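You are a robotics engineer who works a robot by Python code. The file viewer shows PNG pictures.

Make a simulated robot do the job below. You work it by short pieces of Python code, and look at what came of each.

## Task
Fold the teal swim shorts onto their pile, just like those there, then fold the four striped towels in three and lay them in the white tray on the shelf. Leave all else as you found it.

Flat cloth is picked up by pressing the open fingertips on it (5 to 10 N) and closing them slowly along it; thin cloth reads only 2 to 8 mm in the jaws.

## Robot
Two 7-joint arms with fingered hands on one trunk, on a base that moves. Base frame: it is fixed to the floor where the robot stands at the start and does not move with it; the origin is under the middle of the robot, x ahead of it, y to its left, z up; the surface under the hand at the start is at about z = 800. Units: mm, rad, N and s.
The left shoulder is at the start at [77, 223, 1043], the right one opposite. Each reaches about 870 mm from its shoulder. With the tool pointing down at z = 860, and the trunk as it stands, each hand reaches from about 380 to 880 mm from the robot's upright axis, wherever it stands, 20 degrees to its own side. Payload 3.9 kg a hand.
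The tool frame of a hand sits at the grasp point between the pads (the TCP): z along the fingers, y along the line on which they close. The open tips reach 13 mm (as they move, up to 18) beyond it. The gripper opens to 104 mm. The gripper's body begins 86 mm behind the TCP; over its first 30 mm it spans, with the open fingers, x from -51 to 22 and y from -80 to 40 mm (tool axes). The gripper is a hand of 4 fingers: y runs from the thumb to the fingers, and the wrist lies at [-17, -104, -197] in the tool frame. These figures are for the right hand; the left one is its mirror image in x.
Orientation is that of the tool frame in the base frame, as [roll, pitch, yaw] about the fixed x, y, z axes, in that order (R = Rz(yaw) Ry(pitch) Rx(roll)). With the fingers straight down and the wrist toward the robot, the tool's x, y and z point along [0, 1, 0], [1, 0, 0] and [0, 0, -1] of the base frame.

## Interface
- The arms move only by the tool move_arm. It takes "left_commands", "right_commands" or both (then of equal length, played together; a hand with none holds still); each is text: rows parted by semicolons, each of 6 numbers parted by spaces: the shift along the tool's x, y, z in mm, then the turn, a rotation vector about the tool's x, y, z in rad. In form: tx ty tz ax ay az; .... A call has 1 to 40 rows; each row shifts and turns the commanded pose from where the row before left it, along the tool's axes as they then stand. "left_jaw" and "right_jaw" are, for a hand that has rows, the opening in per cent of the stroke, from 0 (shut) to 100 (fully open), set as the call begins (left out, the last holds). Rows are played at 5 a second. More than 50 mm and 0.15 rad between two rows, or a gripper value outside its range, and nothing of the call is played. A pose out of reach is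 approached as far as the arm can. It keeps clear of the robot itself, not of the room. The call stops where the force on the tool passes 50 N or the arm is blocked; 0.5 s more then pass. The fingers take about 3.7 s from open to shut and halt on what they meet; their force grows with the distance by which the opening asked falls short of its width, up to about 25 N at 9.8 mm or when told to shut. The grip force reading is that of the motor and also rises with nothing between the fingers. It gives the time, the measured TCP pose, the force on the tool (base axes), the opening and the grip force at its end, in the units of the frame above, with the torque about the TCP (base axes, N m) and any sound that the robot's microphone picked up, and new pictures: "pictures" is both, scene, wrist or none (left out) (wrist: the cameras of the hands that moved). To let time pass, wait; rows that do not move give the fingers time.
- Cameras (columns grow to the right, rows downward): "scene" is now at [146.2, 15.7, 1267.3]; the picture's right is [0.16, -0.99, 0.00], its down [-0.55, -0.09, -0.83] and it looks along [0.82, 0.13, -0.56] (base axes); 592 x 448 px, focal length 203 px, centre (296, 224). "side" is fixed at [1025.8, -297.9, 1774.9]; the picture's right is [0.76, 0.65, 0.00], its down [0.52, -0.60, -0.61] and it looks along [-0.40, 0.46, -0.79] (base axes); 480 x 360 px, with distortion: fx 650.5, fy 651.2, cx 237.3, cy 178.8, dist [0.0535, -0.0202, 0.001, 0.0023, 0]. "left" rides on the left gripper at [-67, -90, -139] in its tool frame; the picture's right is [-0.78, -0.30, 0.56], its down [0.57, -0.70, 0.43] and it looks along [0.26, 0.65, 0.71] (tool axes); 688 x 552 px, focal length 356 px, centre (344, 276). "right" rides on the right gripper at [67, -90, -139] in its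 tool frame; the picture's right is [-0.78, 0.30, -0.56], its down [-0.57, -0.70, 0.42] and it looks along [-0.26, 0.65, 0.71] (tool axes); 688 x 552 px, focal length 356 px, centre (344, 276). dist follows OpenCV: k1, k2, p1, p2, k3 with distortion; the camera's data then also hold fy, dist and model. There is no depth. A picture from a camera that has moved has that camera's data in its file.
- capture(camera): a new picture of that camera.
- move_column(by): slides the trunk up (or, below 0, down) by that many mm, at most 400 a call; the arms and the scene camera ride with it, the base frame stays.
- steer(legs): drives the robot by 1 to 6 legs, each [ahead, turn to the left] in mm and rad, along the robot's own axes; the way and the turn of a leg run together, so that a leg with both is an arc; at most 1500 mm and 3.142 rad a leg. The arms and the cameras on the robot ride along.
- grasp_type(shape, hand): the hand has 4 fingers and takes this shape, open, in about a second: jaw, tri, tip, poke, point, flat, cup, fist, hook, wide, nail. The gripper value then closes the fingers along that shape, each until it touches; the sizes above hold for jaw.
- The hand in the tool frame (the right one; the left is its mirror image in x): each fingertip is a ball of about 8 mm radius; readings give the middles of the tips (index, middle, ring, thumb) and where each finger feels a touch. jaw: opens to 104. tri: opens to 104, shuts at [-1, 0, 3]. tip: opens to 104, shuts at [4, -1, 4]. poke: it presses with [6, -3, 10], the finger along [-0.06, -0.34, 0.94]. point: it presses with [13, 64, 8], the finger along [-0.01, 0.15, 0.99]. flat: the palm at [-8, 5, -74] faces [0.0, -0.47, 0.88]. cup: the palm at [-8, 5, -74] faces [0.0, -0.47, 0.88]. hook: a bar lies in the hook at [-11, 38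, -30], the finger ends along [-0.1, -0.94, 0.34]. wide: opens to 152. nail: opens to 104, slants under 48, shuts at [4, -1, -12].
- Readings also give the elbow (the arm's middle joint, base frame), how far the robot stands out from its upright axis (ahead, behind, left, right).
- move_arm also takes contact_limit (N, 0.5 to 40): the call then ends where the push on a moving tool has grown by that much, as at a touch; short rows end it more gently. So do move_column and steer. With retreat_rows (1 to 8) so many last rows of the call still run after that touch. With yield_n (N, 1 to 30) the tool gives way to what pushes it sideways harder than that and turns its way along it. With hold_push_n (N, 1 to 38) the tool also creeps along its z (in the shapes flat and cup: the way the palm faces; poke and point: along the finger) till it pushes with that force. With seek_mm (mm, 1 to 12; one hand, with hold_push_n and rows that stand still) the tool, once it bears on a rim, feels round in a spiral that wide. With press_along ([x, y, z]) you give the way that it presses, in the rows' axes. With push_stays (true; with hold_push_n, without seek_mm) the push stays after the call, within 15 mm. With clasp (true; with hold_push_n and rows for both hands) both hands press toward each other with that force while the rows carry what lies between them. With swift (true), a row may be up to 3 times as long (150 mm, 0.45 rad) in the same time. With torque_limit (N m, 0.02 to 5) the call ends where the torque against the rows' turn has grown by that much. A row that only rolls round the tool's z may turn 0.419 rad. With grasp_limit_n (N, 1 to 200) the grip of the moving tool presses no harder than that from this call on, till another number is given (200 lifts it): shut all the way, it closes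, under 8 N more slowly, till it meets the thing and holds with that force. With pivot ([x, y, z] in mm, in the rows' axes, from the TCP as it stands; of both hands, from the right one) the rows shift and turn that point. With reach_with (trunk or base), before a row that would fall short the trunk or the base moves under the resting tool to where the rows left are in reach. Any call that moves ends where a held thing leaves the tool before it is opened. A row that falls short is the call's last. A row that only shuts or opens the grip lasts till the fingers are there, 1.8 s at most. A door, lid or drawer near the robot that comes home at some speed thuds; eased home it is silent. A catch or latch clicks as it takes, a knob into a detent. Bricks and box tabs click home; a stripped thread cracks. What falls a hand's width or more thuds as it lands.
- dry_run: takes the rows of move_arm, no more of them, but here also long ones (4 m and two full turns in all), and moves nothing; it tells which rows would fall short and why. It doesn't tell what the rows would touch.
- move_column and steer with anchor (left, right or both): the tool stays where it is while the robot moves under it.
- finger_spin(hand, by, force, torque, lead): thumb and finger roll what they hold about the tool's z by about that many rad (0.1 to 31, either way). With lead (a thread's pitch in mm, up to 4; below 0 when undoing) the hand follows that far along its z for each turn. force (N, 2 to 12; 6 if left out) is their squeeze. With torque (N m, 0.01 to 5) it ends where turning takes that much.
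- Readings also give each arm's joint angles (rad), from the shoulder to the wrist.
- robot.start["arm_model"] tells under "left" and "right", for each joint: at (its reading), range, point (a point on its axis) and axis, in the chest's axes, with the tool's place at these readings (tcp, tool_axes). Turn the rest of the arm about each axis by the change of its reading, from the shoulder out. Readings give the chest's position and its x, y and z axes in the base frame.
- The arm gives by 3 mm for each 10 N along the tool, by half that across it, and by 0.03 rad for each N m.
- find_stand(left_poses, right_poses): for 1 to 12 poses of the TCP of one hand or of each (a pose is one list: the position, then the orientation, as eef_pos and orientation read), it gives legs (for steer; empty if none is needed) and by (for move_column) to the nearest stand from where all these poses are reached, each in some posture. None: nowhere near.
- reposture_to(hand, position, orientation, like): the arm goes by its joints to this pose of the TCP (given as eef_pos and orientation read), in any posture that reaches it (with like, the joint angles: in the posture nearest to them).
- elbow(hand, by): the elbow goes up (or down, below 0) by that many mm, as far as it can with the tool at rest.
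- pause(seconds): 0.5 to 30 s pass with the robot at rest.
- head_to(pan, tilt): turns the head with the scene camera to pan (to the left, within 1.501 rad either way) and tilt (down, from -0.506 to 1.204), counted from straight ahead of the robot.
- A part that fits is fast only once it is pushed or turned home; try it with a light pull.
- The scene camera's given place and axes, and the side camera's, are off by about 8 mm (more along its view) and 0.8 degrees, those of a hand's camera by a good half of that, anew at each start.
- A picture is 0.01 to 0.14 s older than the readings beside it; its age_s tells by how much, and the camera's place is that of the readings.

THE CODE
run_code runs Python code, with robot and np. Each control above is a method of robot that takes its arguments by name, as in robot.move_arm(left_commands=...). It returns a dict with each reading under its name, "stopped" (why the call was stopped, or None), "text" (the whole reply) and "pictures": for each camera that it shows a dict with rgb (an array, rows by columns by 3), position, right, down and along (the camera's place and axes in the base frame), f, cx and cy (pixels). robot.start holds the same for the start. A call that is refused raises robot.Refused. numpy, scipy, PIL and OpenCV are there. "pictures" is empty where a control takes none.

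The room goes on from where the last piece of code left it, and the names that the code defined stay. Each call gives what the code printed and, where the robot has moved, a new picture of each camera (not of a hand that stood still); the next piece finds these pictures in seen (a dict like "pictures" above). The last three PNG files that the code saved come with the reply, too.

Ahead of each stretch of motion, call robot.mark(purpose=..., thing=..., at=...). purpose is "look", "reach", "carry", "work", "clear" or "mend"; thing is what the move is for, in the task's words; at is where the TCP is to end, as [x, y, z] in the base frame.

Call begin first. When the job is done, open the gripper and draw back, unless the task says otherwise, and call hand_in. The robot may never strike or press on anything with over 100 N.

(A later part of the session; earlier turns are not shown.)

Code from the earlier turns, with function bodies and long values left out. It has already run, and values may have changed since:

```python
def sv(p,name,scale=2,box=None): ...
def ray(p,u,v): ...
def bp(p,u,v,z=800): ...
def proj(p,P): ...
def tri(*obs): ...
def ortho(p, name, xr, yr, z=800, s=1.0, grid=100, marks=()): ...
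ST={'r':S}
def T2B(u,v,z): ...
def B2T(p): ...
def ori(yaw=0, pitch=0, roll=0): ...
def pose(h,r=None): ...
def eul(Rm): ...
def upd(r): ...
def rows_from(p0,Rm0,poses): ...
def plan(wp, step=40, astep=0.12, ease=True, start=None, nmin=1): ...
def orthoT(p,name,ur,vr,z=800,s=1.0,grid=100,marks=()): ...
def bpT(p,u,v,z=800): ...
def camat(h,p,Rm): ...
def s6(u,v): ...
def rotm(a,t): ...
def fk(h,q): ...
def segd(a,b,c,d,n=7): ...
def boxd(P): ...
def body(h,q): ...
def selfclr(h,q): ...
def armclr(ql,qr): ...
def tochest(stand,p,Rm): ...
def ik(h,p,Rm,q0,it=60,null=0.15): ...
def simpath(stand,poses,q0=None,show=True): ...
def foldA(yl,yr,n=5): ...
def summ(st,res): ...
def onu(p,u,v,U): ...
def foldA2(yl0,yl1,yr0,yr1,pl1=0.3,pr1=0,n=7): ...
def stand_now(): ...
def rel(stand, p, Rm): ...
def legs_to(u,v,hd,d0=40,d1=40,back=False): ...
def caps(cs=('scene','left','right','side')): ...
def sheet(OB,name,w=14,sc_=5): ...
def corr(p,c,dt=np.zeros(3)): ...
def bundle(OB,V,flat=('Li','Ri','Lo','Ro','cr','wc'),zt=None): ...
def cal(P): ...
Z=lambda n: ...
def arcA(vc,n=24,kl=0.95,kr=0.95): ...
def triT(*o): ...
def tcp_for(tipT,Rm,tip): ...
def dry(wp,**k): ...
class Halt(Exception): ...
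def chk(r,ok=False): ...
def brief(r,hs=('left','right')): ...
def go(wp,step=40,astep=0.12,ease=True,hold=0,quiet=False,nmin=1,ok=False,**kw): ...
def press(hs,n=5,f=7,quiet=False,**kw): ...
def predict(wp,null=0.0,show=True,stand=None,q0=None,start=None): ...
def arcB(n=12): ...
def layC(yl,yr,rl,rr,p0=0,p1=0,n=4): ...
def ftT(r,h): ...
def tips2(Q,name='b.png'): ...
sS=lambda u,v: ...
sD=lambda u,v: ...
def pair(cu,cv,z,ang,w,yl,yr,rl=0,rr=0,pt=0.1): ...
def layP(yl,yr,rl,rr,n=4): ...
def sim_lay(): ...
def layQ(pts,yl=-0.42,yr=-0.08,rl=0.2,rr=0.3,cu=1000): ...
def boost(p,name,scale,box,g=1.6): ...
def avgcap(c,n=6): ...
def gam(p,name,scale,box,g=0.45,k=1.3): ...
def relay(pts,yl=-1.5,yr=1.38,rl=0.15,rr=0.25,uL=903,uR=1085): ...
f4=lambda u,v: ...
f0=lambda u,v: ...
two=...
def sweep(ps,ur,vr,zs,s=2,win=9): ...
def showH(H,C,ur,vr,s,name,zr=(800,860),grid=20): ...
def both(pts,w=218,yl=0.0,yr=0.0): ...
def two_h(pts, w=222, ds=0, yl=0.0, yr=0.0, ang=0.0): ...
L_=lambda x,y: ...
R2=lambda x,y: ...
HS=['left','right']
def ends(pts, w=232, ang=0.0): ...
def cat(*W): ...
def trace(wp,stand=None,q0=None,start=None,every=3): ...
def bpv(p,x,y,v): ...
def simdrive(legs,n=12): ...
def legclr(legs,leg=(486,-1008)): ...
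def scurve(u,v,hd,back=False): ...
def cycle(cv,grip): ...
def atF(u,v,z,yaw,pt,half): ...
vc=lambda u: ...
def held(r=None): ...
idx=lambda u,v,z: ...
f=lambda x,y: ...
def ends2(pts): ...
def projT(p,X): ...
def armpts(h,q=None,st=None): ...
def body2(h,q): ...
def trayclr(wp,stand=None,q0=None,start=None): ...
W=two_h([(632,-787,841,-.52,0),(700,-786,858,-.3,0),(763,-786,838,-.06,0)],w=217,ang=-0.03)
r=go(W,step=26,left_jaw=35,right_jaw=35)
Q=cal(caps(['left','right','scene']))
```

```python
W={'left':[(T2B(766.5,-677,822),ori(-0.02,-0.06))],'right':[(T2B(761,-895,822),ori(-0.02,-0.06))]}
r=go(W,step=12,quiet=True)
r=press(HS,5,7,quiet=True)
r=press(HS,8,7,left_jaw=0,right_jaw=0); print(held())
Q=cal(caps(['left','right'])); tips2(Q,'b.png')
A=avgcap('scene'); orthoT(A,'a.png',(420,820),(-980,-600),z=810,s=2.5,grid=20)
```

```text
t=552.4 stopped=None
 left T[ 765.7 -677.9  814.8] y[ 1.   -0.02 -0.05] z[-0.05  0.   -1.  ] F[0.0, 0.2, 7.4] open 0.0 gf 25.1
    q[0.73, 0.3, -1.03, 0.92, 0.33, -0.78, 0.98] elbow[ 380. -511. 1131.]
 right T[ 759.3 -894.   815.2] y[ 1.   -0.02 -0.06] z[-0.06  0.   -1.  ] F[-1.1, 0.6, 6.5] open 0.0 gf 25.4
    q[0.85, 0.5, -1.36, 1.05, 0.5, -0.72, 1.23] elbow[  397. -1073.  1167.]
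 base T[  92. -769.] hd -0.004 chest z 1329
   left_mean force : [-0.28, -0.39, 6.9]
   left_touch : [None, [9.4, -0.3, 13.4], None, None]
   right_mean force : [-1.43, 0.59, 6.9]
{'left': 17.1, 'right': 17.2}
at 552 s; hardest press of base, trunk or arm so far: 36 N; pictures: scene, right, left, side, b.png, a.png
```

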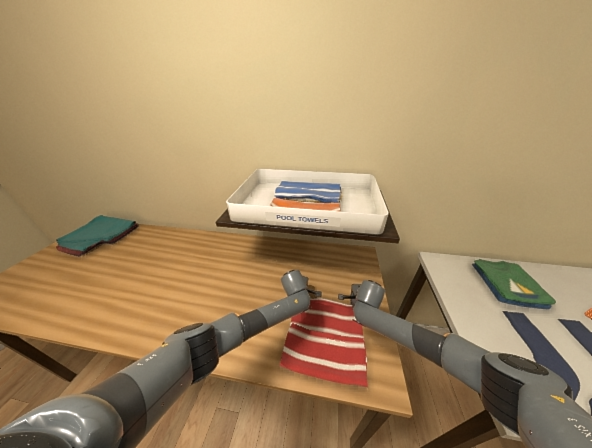

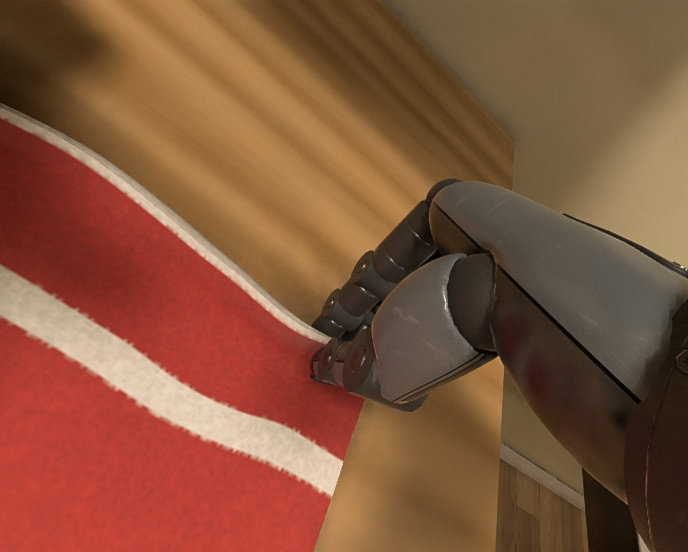

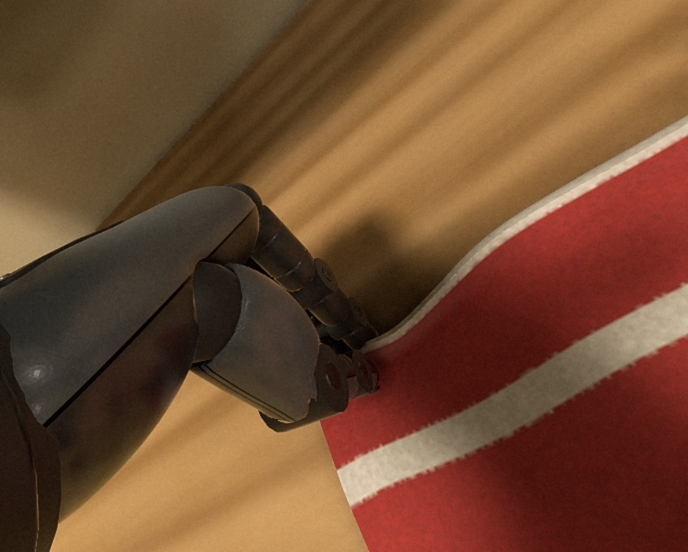

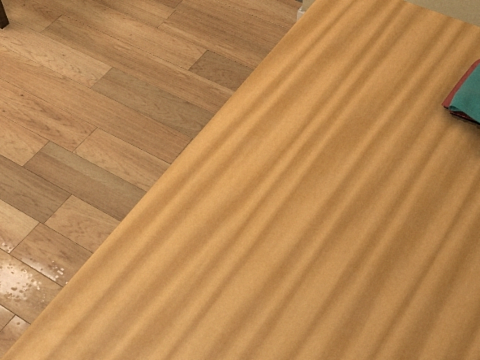

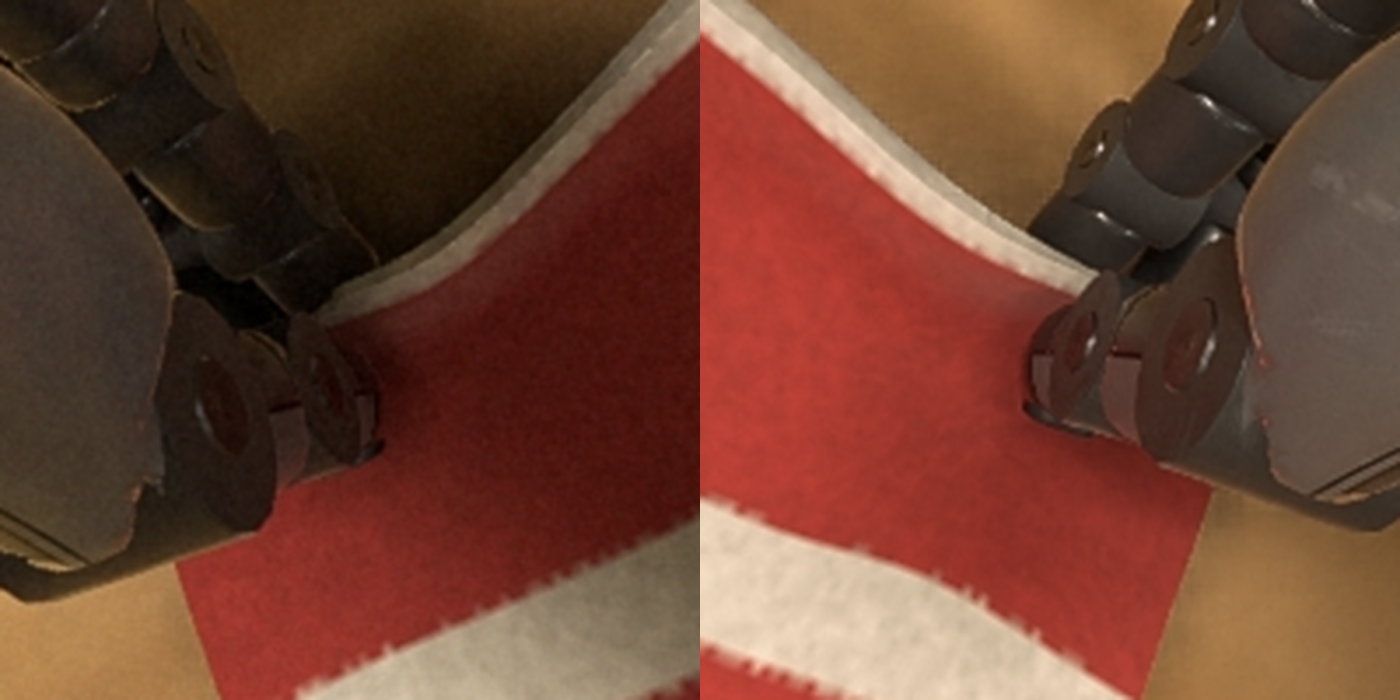

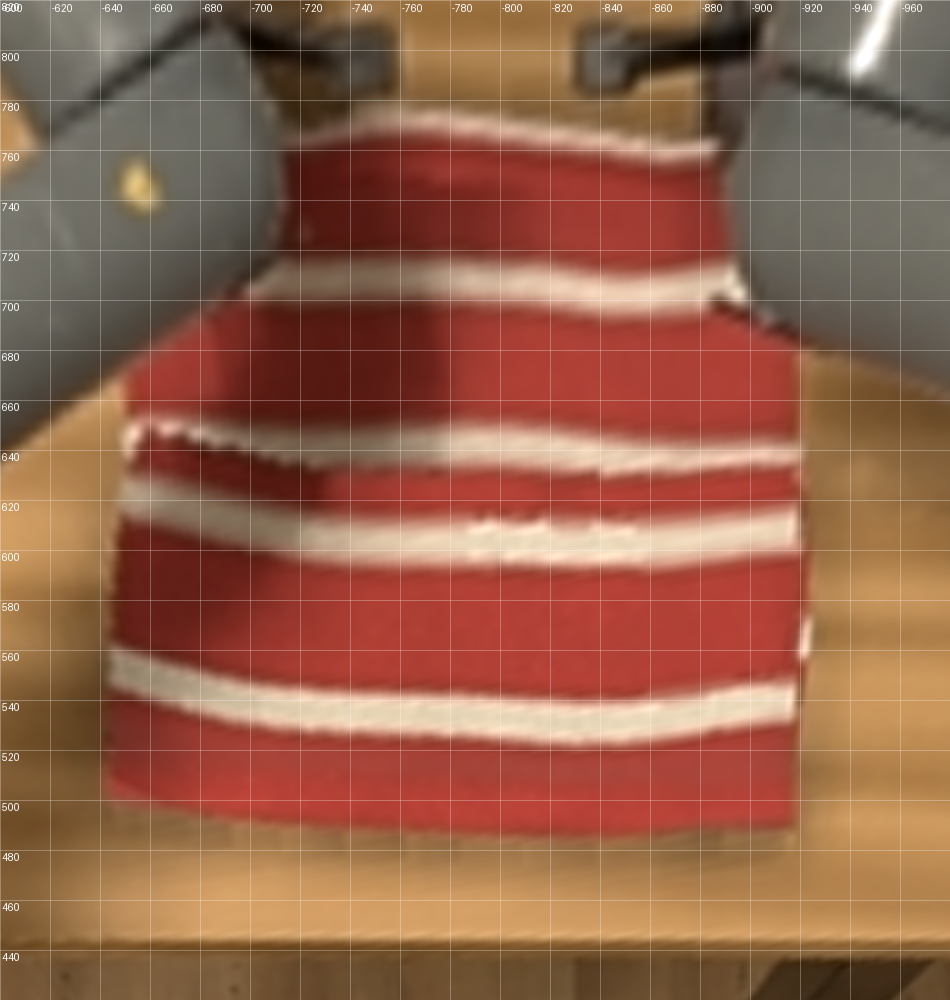

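```python
robot.mark(purpose='work',thing='red striped towel',at=T2B(539,-675,844).round().tolist())
W=two_h([(761,-786,843,-.05,0),(723,-786,895,.05,0),(650,-785,924,.2,0),(583,-783,906,.35,0),(547,-782,870,.5,0),(535,-782,845,.55,0)],w=215,ang=-0.035)
predict(W); assert dry(W)
r=go(W,step=26); print(held())
orthoT(avgcap('scene'),'a.png',(420,720),(-980,-600),z=812,s=2.5,grid=20)
```

```text
{'err': 0.0, 'elbz': 1086.22, 'self': 92.46, 'arms': 44.61, 'lim': 0.76, 'q4': 1.99, 'shelf': 91.34, 'wall': 374.8} {'left': ([-0.02, 0.67, -1.08, 1.69, -1.14, -0.9, 1.9], [170.0, -387.0, 1086.0]), 'right': ([0.3, 0.84, -1.49, 1.74, -0.93, -1.2, 2.11], [246.0, -1184.0, 1126.0])}
9 rows: every row is in reach
t=555.7 stopped=None
 left T[ 539.  -672.8  840.4] y[ 0.85 -0.04  0.52] z[ 0.52 -0.02 -0.85] F[-0.1, 0.5, 0.5] open 0.0 gf 25.4
    q[-0.02, 0.67, -1.09, 1.67, -1.15, -0.89, 1.9] elbow[ 170. -386. 1086.]
 right T[ 531.5 -889.   840.4] y[ 0.85 -0.03  0.52] z[ 0.52 -0.02 -0.85] F[-0.2, 0.2, 0.3] open 0.0 gf 24.8
    q[0.28, 0.83, -1.46, 1.73, -0.94, -1.18, 2.11] elbow[  242. -1182.  1124.]
 base T[  92. -769.] hd -0.004 chest z 1330
{'left': 15.8, 'right': 17.8}
at 556 s; hardest press of base, trunk or arm so far: 36 N; pictures: scene, right, left, side, a.png
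```

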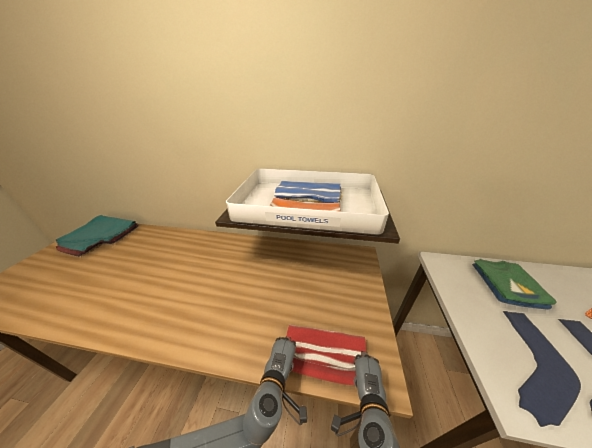

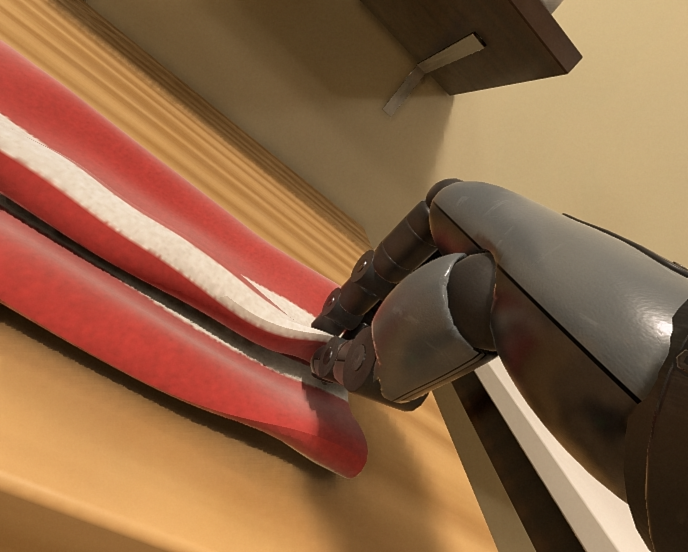

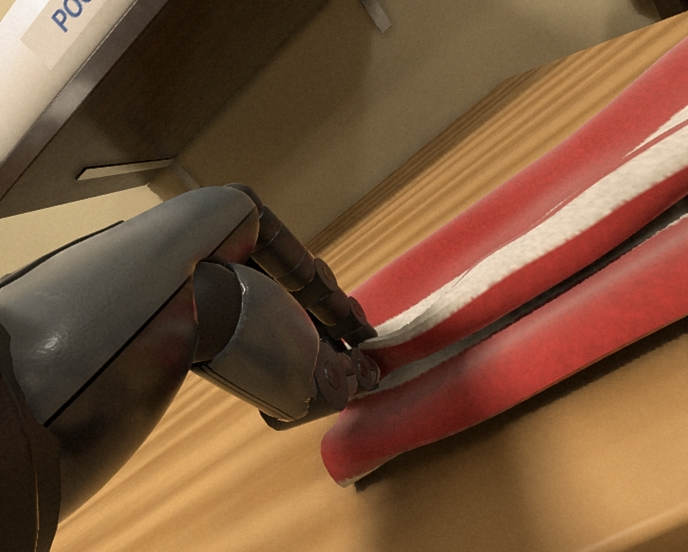

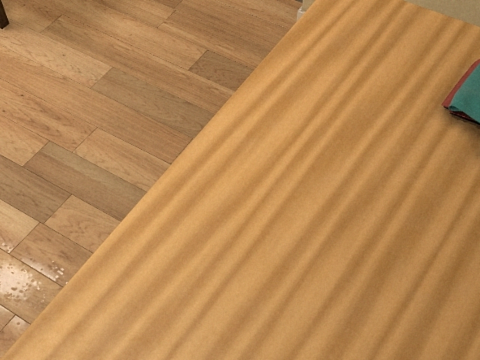

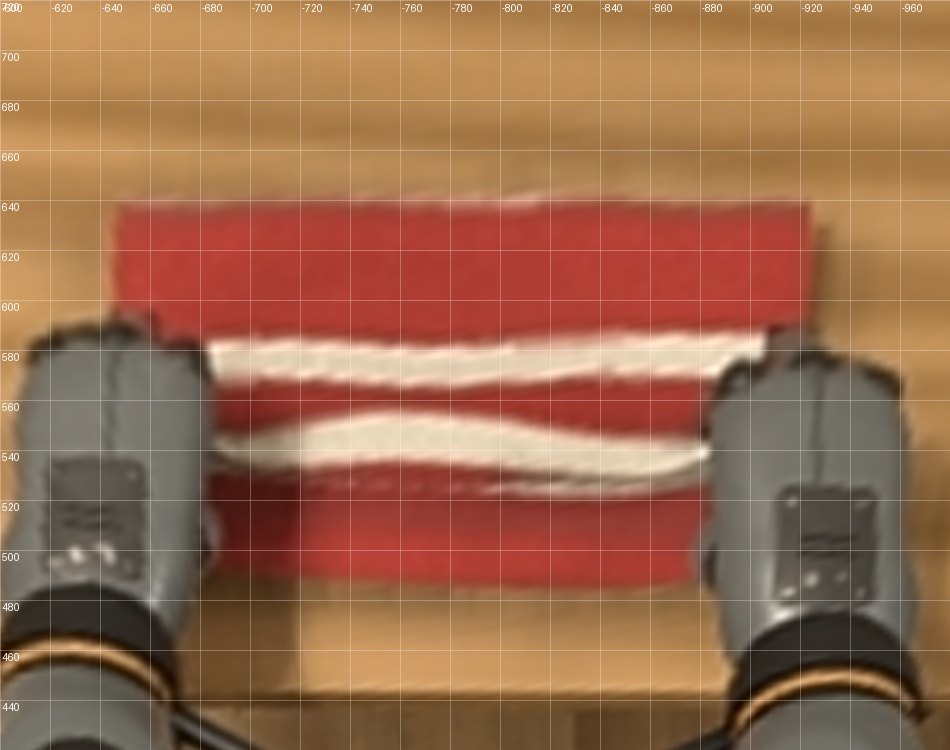

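```python
robot.mark(purpose='clear',thing='red striped towel',at=T2B(510,-675,852).round().tolist())
W=two_h([(532,-781,845,.55,0),(521,-781,849,.5,0),(506,-781,853,.4,0)],w=214,ang=-0.035)
predict(W); assert dry(W)
r=go(W,step=5,ease=False,hold=2,left_jaw=45,right_jaw=45,ok=True)
Q=cal(caps(['left','right','scene'])); two(Q,(440,720),(-960,-620),815,'b.png',s=2.2,grid=20)
orthoT(avgcap('scene'),'a.png',(420,720),(-980,-600),z=815,s=2.5,grid=20)
```

```text
{'err': 0.0, 'elbz': 1088.98, 'self': 144.36, 'arms': 43.89, 'lim': 0.81, 'q4': 1.91, 'shelf': 339.63, 'wall': 612.93} {'left': ([-0.08, 0.71, -1.08, 1.86, -0.92, -0.94, 1.67], [154.0, -378.0, 1093.0]), 'right': ([0.25, 0.89, -1.45, 1.91, -0.78, -1.19, 1.96], [233.0, -1197.0, 1135.0])}
2 rows: every row is in reach
t=557.8 stopped=None
 left T[ 509.7 -673.7  853.7] y[ 0.92 -0.03  0.39] z[ 0.39 -0.02 -0.92] F[0.0, 0.2, 0.2] open 46.3 gf 0.1
    q[-0.08, 0.7, -1.08, 1.86, -0.91, -0.93, 1.67] elbow[ 152. -378. 1091.]
 right T[ 502.7 -889.6  853.5] y[ 0.92 -0.03  0.39] z[ 0.39 -0.02 -0.92] F[-0.2, 0.2, 0.4] open 46.8 gf 0.1
    q[0.26, 0.91, -1.46, 1.92, -0.77, -1.2, 1.97] elbow[  235. -1198.  1138.]
 base T[  92. -769.] hd -0.004 chest z 1329
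   left_mean force : [0.01, 0.21, 0.0]
   right_mean force : [-0.35, 0.16, 0.28]
at 558 s; hardest press of base, trunk or arm so far: 36 N; pictures: scene, right, left, side, b.png, a.png
```

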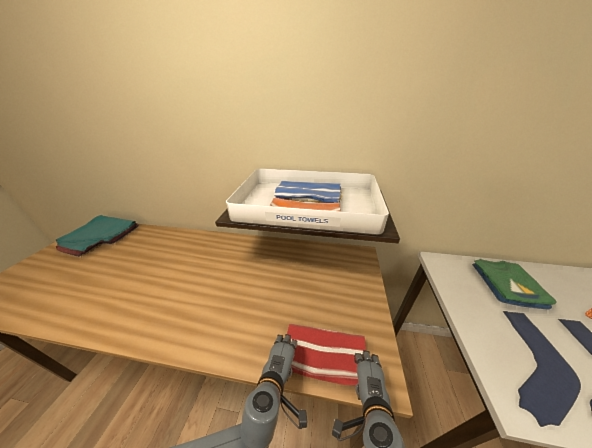

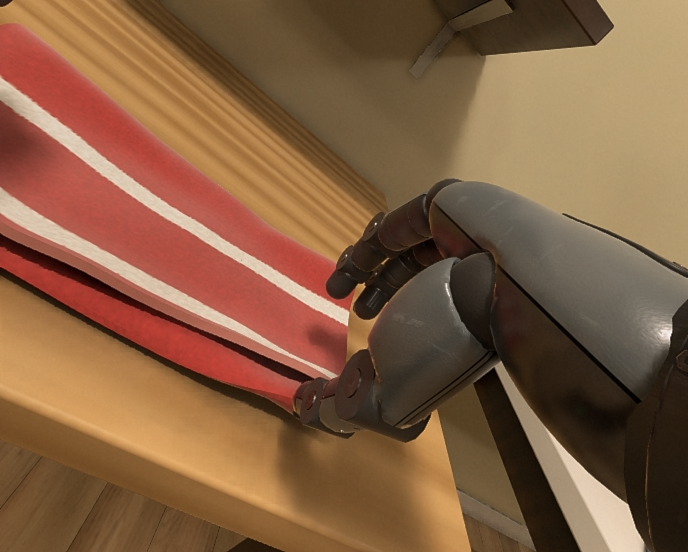

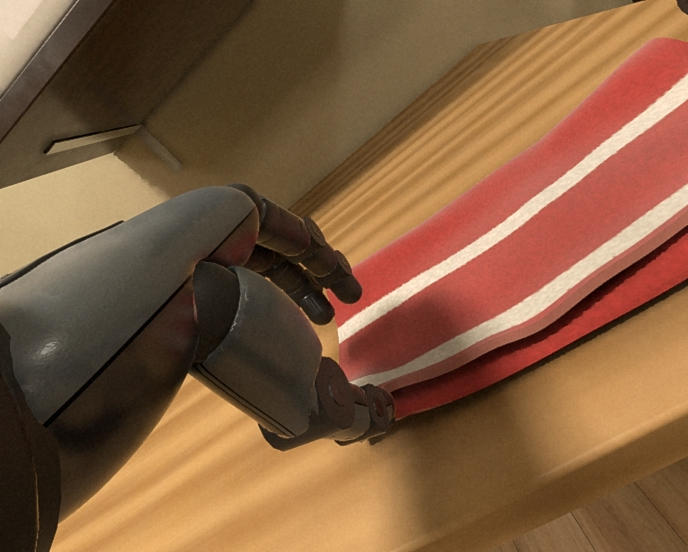

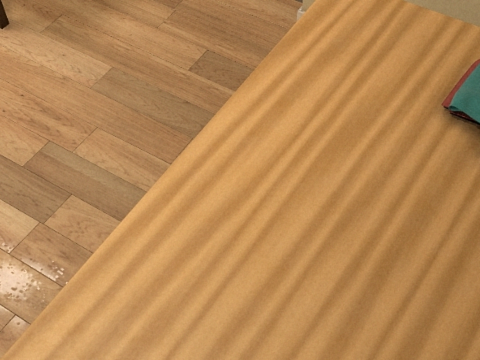

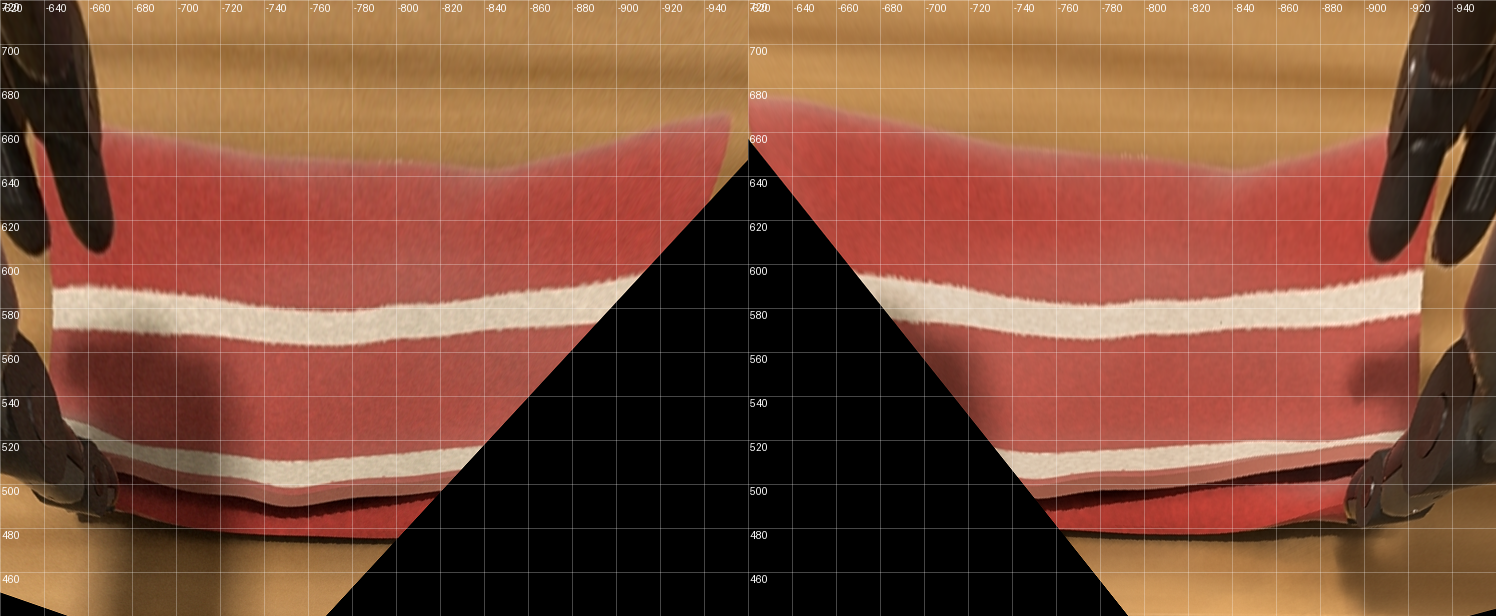

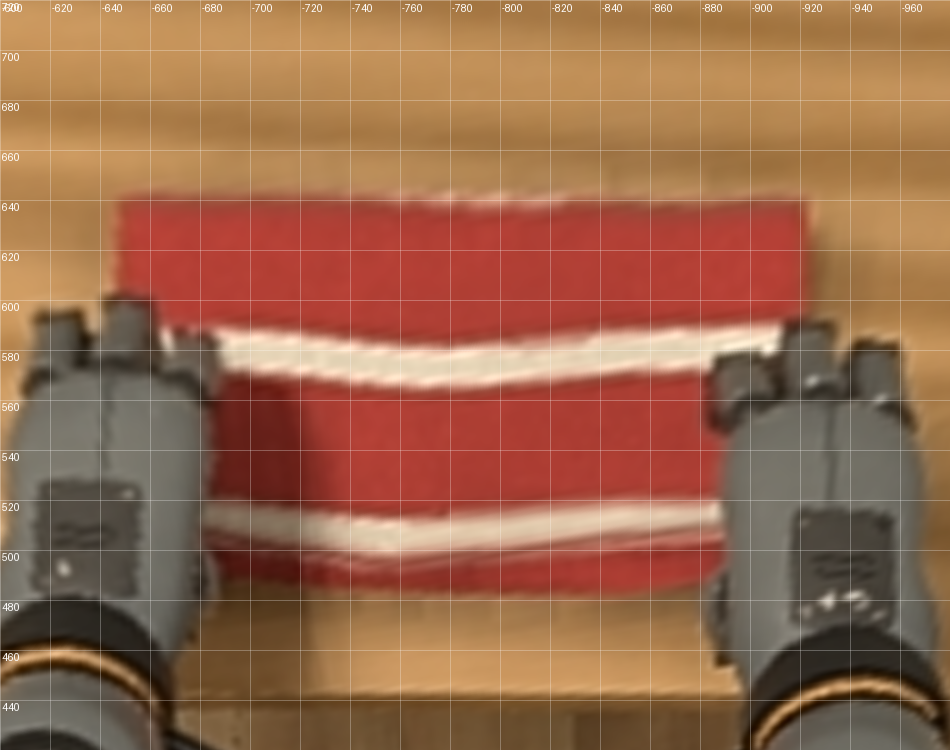

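```python
cv=-775
Wc=two_h([(520,cv,825,.27,0),(570,cv,900,.27,0),(630,cv,1000,.3,0),(670,cv,1200,.35,0),(700,-770,1385,.38,0)],w=206)
w_,q_=predict(Wc)
for bu in(230,270,310):
    st=(bu,-668,0,1330); s0={h:two_h([(608+bu,-668,1385,.38,0)],w=206)[h][0] for h in HS}
    Wt=two_h([(862,-664,1345,.3,0),(848,-664,1300,.2,0),(868,-664,1272,.08,0),(900,-664,1245,-.05,0),(925,-664,1220,-.15,0),(935,-664,1202,-.25,0),(962,-664,1222,-.15,0),(965,-664,1290,0.05,0)],w=206)
    predict(Wt,stand=st,q0=q_,start=s0); print(bu,trayclr(Wt,st,q_,s0),scurve(bu,-668,0))
```

```text
{'err': 0.0, 'elbz': 1083.87, 'self': 133.33, 'arms': 35.39, 'lim': 0.17, 'q4': 2.3, 'shelf': 95.4, 'wall': 440.0} {'left': ([1.08, 0.6, -0.43, 2.03, 0.44, -1.84, 0.84], [440.0, -449.0, 1257.0]), 'right': ([1.29, 1.02, -0.75, 2.09, 0.79, -1.59, 1.16], [407.0, -1170.0, 1355.0])}
{'err': 0.0, 'elbz': 1223.78, 'self': 112.66, 'arms': 36.0, 'lim': 0.19, 'q4': 2.04, 'shelf': 19.77, 'wall': 175.0} {'left': ([1.24, 0.48, -0.53, 1.32, 0.6, -1.6, 0.67], [599.0, -394.0, 1289.0]), 'right': ([1.42, 0.72, -0.92, 1.38, 0.95, -1.43, 0.87], [593.0, -986.0, 1352.0])}
230 {'left': [156.0, 95.0, 132.0, 82.0, 52.0, 132.0], 'right': [177.0, 116.0, 127.0, 82.0, 52.0, 132.0]} [[91.8, 1.269], [91.8, -1.265]]
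{'err': 0.0, 'elbz': 1211.37, 'self': 117.08, 'arms': 36.0, 'lim': 0.1, 'q4': 2.19, 'shelf': 20.08, 'wall': 175.0} {'left': ([1.15, 0.51, -0.49, 1.54, 0.59, -1.71, 0.72], [630.0, -377.0, 1266.0]), 'right': ([1.35, 0.8, -0.88, 1.6, 0.95, -1.5, 0.96], [622.0, -1012.0, 1343.0])}
270 {'left': [122.0, 78.0, 130.0, 82.0, 52.0, 132.0], 'right': [152.0, 109.0, 125.0, 82.0, 52.0, 132.0]} [[107.4, 1.039], [107.4, -1.035]]
{'err': 1.19, 'elbz': 1211.08, 'self': 124.17, 'arms': 35.88, 'lim': 0.03, 'q4': 2.33, 'shelf': 19.57, 'wall': 175.0} {'left': ([1.09, 0.57, -0.5, 1.73, 0.63, -1.79, 0.81], [660.0, -354.0, 1256.0]), 'right': ([1.29, 0.87, -0.84, 1.78, 0.96, -1.57, 1.04], [650.0, -1034.0, 1336.0])}
310 {'left': [94.0, 64.0, 127.0, 82.0, 52.0, 132.0], 'right': [133.0, 101.0, 123.0, 82.0, 52.0, 132.0]} [[124.3, 0.875], [124.3, -0.871]]
at 558 s; hardest press of base, trunk or arm so far: 36 N; pictures: none, as the robot has not moved
```

```python
Wc=two_h([(520,cv,825,.27,0),(570,cv,900,.27,0),(630,cv,1000,.3,0),(670,-760,1150,.33,0),(700,-745,1275,.36,0)],w=206)
w_,q_=predict(Wc)
for bu in(270,300):
    st=(bu,-695,0,1440); s0={h:two_h([(608+bu,-671,1385,.36,0)],w=206)[h][0] for h in HS}
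    predict(Wt,stand=st,q0=q_,start=s0); print(bu,trayclr(Wt,st,q_,s0),scurve(bu,-695,0))
robot.mark(purpose='reach',thing='red striped towel',at=T2B(507,-676,823).round().tolist())
W={'left':[(T2B(506,-675,842),ori(-0.03,0.32)),(T2B(506,-676,829),ori(-0.03,0.27))],'right':[(T2B(501,-888,842),ori(-0.01,0.32)),(T2B(502,-887,829),ori(0.0,0.27))]}
r=go(W,step=12,quiet=True)
r=press(HS,5,5)
Q=cal(caps(['left','right'])); tips2(Q,'b.png')
for h in HS:
    p,Rm=pose(h); print(h,[B2T(p+Rm@np.array(t)).round() .tolist() for t in ST['r'][h+'_fingertips']])
```

```text
{'err': 0.0, 'elbz': 1083.9, 'self': 134.09, 'arms': 35.4, 'lim': 0.36, 'q4': 2.24, 'shelf': 85.81, 'wall': 440.0} {'left': ([0.77, 0.7, -0.49, 2.16, 0.34, -1.65, 0.9], [386.0, -403.0, 1196.0]), 'right': ([1.11, 0.95, -0.89, 2.15, 0.55, -1.52, 1.28], [405.0, -1167.0, 1300.0])}
{'err': 0.0, 'elbz': 1273.76, 'self': 122.08, 'arms': 36.0, 'lim': 0.36, 'q4': 2.21, 'shelf': 20.04, 'wall': 175.0} {'left': ([0.91, 0.59, -0.57, 1.63, 0.54, -1.52, 0.76], [595.0, -366.0, 1322.0]), 'right': ([1.19, 0.74, -0.99, 1.62, 0.77, -1.38, 1.07], [618.0, -1035.0, 1400.0])}
270 {'left': [170.0, 110.0, 130.0, 82.0, 52.0, 132.0], 'right': [193.0, 127.0, 123.0, 82.0, 52.0, 132.0]} [[99.3, 0.795], [99.3, -0.791]]
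{'err': 0.0, 'elbz': 1266.8, 'self': 125.07, 'arms': 36.0, 'lim': 0.31, 'q4': 2.32, 'shelf': 20.17, 'wall': 175.0} {'left': ([0.85, 0.61, -0.55, 1.77, 0.52, -1.58, 0.79], [612.0, -355.0, 1309.0]), 'right': ([1.15, 0.79, -0.97, 1.76, 0.76, -1.43, 1.13], [639.0, -1051.0, 1395.0])}
300 {'left': [151.0, 103.0, 129.0, 82.0, 53.0, 132.0], 'right': [180.0, 125.0, 122.0, 82.0, 53.0, 132.0]} [[112.9, 0.691], [112.9, -0.687]]
t=560.3 stopped=None
 left T[ 507.7 -676.6  823.4] y[ 0.96 -0.03  0.27] z[ 0.27 -0.01 -0.96] F[-1.8, 0.4, 6.6] open 46.3 gf 0.0
    q[-0.04, 0.66, -1.08, 1.81, -0.74, -0.93, 1.56] elbow[ 161. -389. 1084.]
 right T[ 503.1 -885.8  823.4] y[0.96 0.   0.27] z[ 0.27  0.   -0.96] F[-1.8, 0.2, 5.0] open 46.8 gf 0.1
    q[0.29, 0.89, -1.46, 1.87, -0.64, -1.09, 1.91] elbow[  243. -1193.  1136.]
 base T[  92. -769.] hd -0.004 chest z 1329
   left_mean force : [-0.33, 0.3, 2.17]
   left_touch : [None, None, None, [-3.0, -36.0, 12.9]]
   right_mean force : [-0.41, 0.15, 1.43]
   right_touch : [None, None, None, [4.3, -35.0, 12.5]]
left [[538.0, -688.0, 829.0], [539.0, -666.0, 828.0], [539.0, -645.0, 831.0], [478.0, -676.0, 812.0]]
right [[534.0, -876.0, 829.0], [534.0, -897.0, 828.0], [533.0, -919.0, 832.0], [473.0, -886.0, 812.0]]
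at 560 s; hardest press of base, trunk or arm so far: 36 N; pictures: scene, right, left, side, b.png
```

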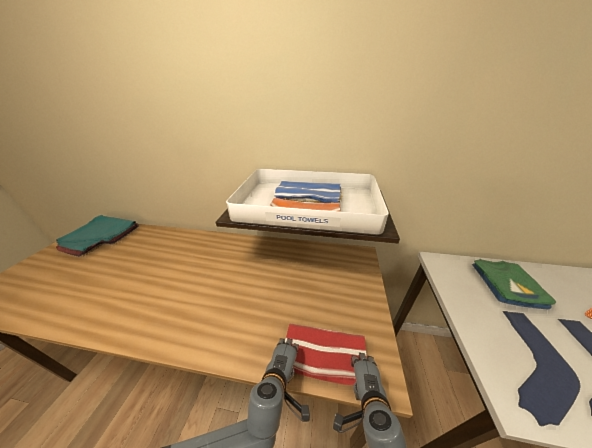

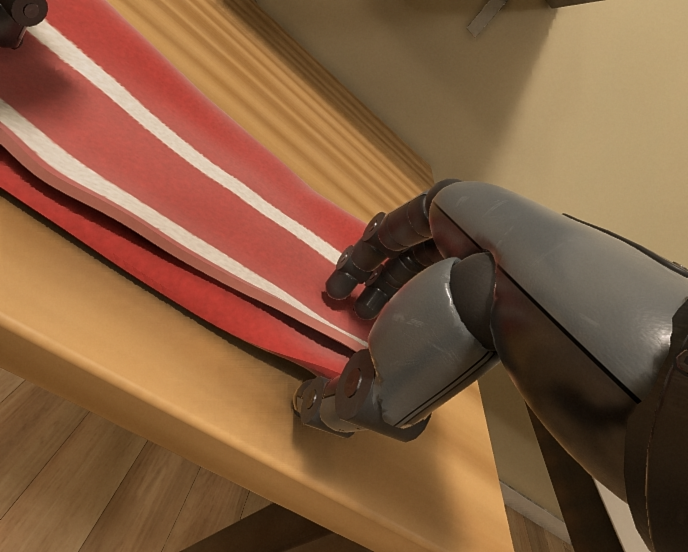

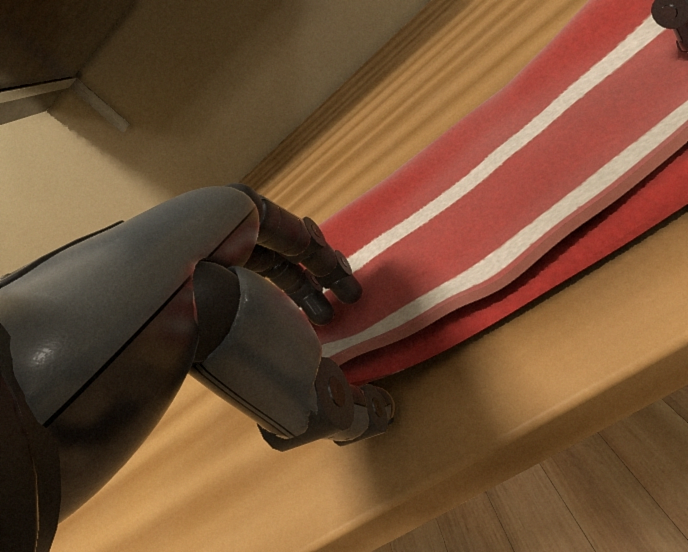

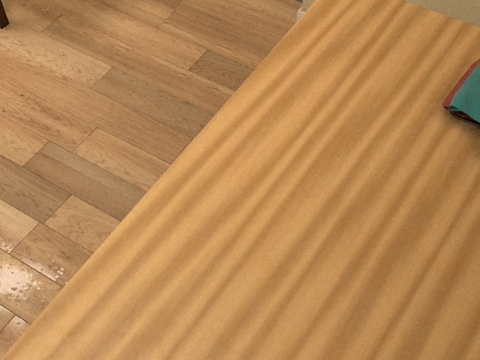

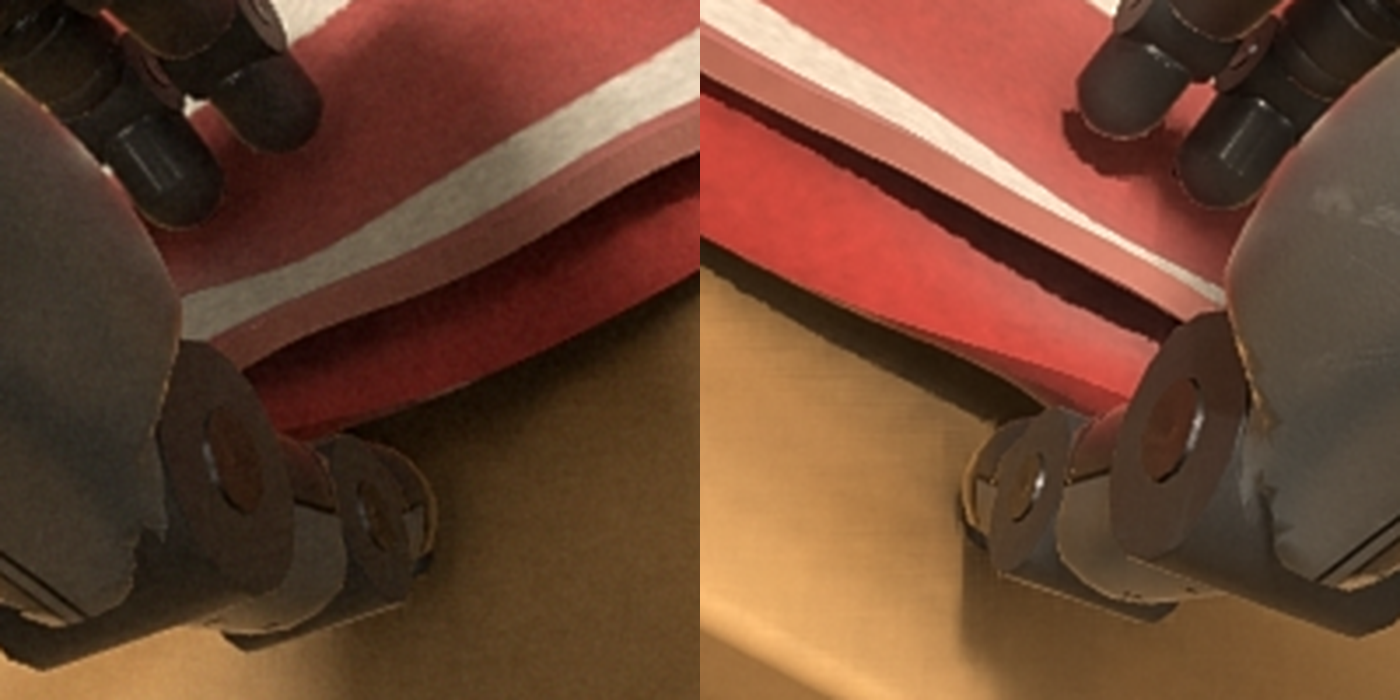

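```python
rl='; '.join(['0 2.35 1.25 0 0 0']*7+['0 0 0 0 0 0']*3); rr='; '.join(['0 2.75 1.35 0 0 0']*7+['0 0 0 0 0 0']*3)
r=chk(robot.move_arm(left_commands=rl,right_commands=rr,left_jaw=0,right_jaw=0)); brief(r); print(held())
Q=cal(caps(['left','right'])); tips2(Q,'b.png')
```

```text
t=562.8 stopped=None
 left T[ 526.  -678.4  821.3] y[ 0.96 -0.03  0.27] z[ 0.27 -0.01 -0.96] F[0.4, -2.7, 6.5] open 3.5 gf 25.0
    q[-0.01, 0.63, -1.06, 1.76, -0.72, -0.91, 1.55] elbow[ 172. -395. 1080.]
 right T[ 525.9 -884.3  821.4] y[0.96 0.   0.28] z[ 0.28  0.01 -0.96] F[0.0, 3.4, 6.6] open 1.7 gf 24.9
    q[0.32, 0.86, -1.43, 1.82, -0.61, -1.05, 1.9] elbow[  251. -1187.  1133.]
 base T[  92. -769.] hd -0.004 chest z 1329
   left_mean force : [-0.45, -1.46, 7.81]
   right_mean force : [-0.9, 1.61, 6.97]
{'left': 21.9, 'right': 21.4}
at 563 s; hardest press of base, trunk or arm so far: 36 N; pictures: scene, right, left, side, b.png
```

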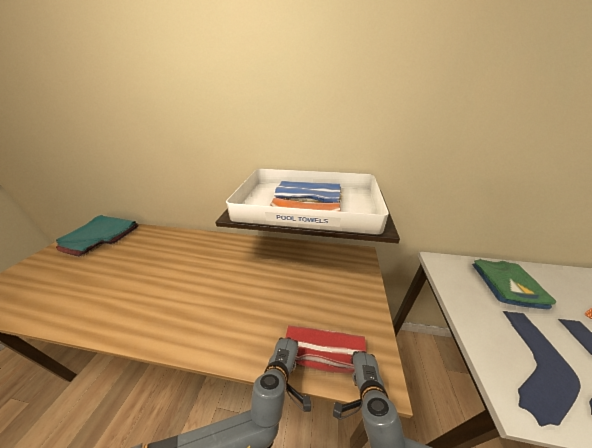

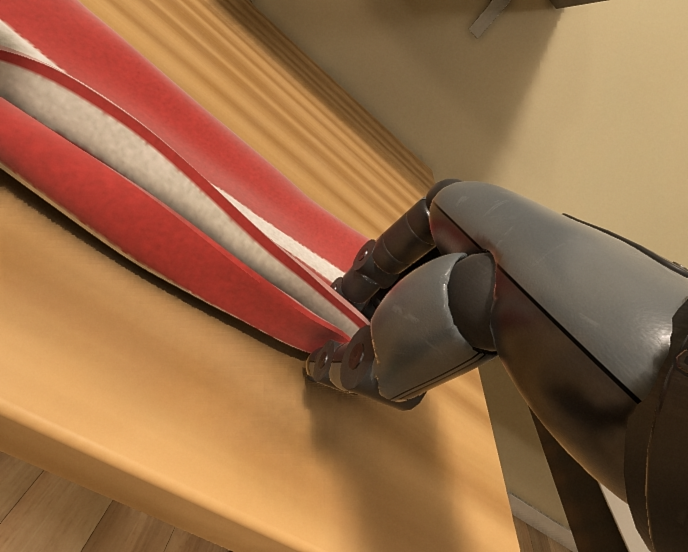

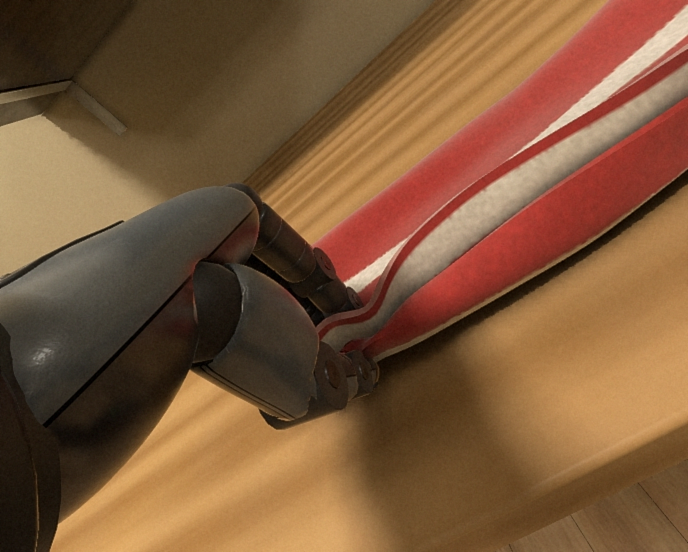

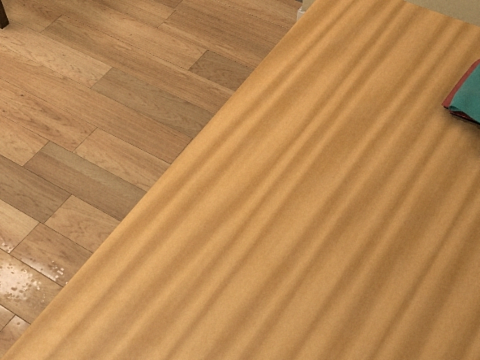

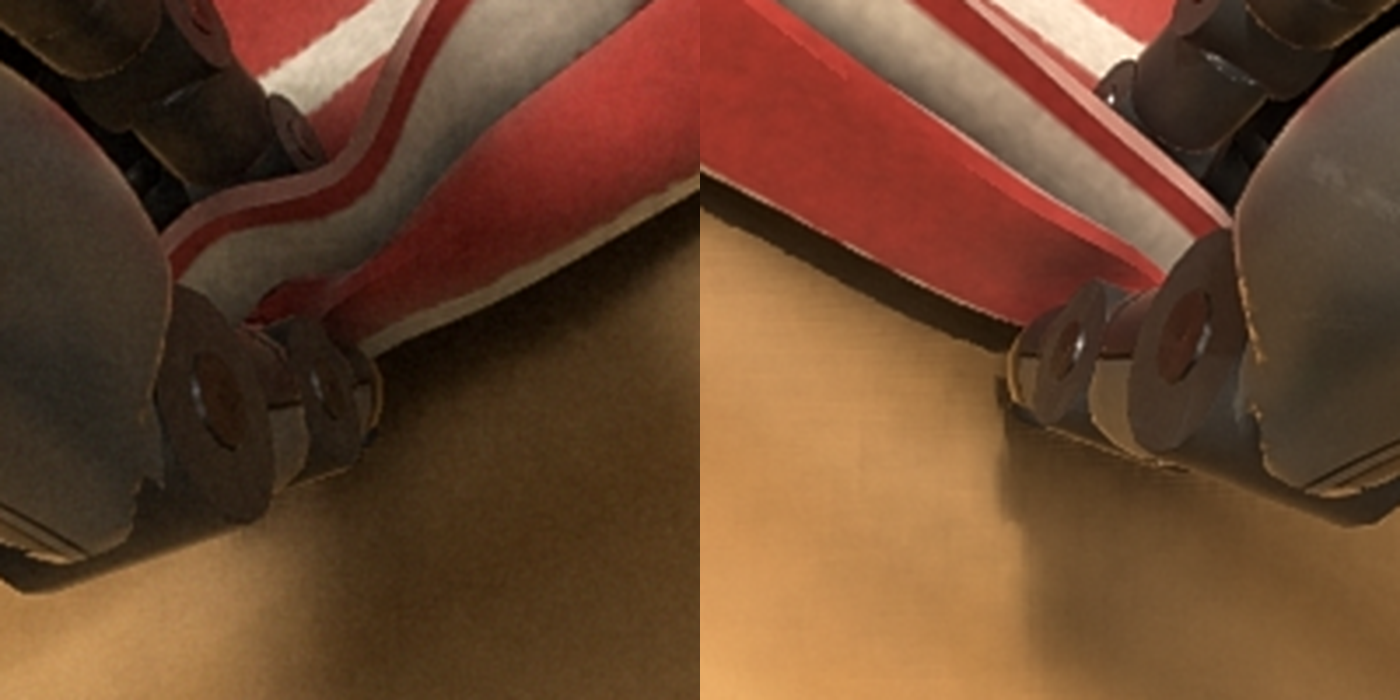

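```python
robot.mark(purpose='carry',thing='red striped towel',at=T2B(935,-562,1202).round().tolist())
W=two_h([(535,-781,848,.27,0),(575,-780,905,.27,0),(630,-774,1000,.3,0),(670,-760,1150,.33,0),(695,-745,1275,.36,0)],w=204,ang=-0.003)
predict(W); assert dry(W)
r=go(W,step=36,quiet=True); print(held())
r=chk(robot.move_column(by=110)); brief(r); print(held())
Q=cal(caps(['left','right','scene'])); gam(Q['scene'],'a.png',4,(180,130,420,310),g=0.7,k=1.1)
```

```text
{'err': 0.0, 'elbz': 1082.08, 'self': 132.81, 'arms': 33.45, 'lim': 0.35, 'q4': 2.23, 'shelf': 86.01, 'wall': 444.69} {'left': ([0.76, 0.68, -0.48, 2.17, 0.33, -1.66, 0.88], [385.0, -406.0, 1191.0]), 'right': ([1.1, 0.94, -0.88, 2.17, 0.54, -1.54, 1.28], [405.0, -1166.0, 1295.0])}
14 rows: every row is in reach
{'left': 20.1, 'right': 20.4}
t=568.2 stopped=None
 left T[ 699.5 -643.4 1379.3] y[ 0.94 -0.    0.35] z[ 0.35  0.01 -0.94] F[0.8, -2.2, -0.3] open 0.0 gf 24.7
    q[0.77, 0.66, -0.5, 2.15, 0.32, -1.66, 0.88] elbow[ 385. -407. 1300.]
 right T[ 699.7 -849.  1377.9] y[ 0.94 -0.01  0.34] z[ 0.34  0.   -0.94] F[-0.8, 2.8, -0.2] open 0.0 gf 24.6
    q[1.1, 0.96, -0.89, 2.16, 0.56, -1.52, 1.28] elbow[  403. -1168.  1409.]
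 base T[  92. -769.] hd -0.004 chest z 1439
{'left': 20.1, 'right': 20.4}
at 569 s; hardest press of base, trunk or arm so far: 36 N; pictures: scene, right, left, side, a.png
```

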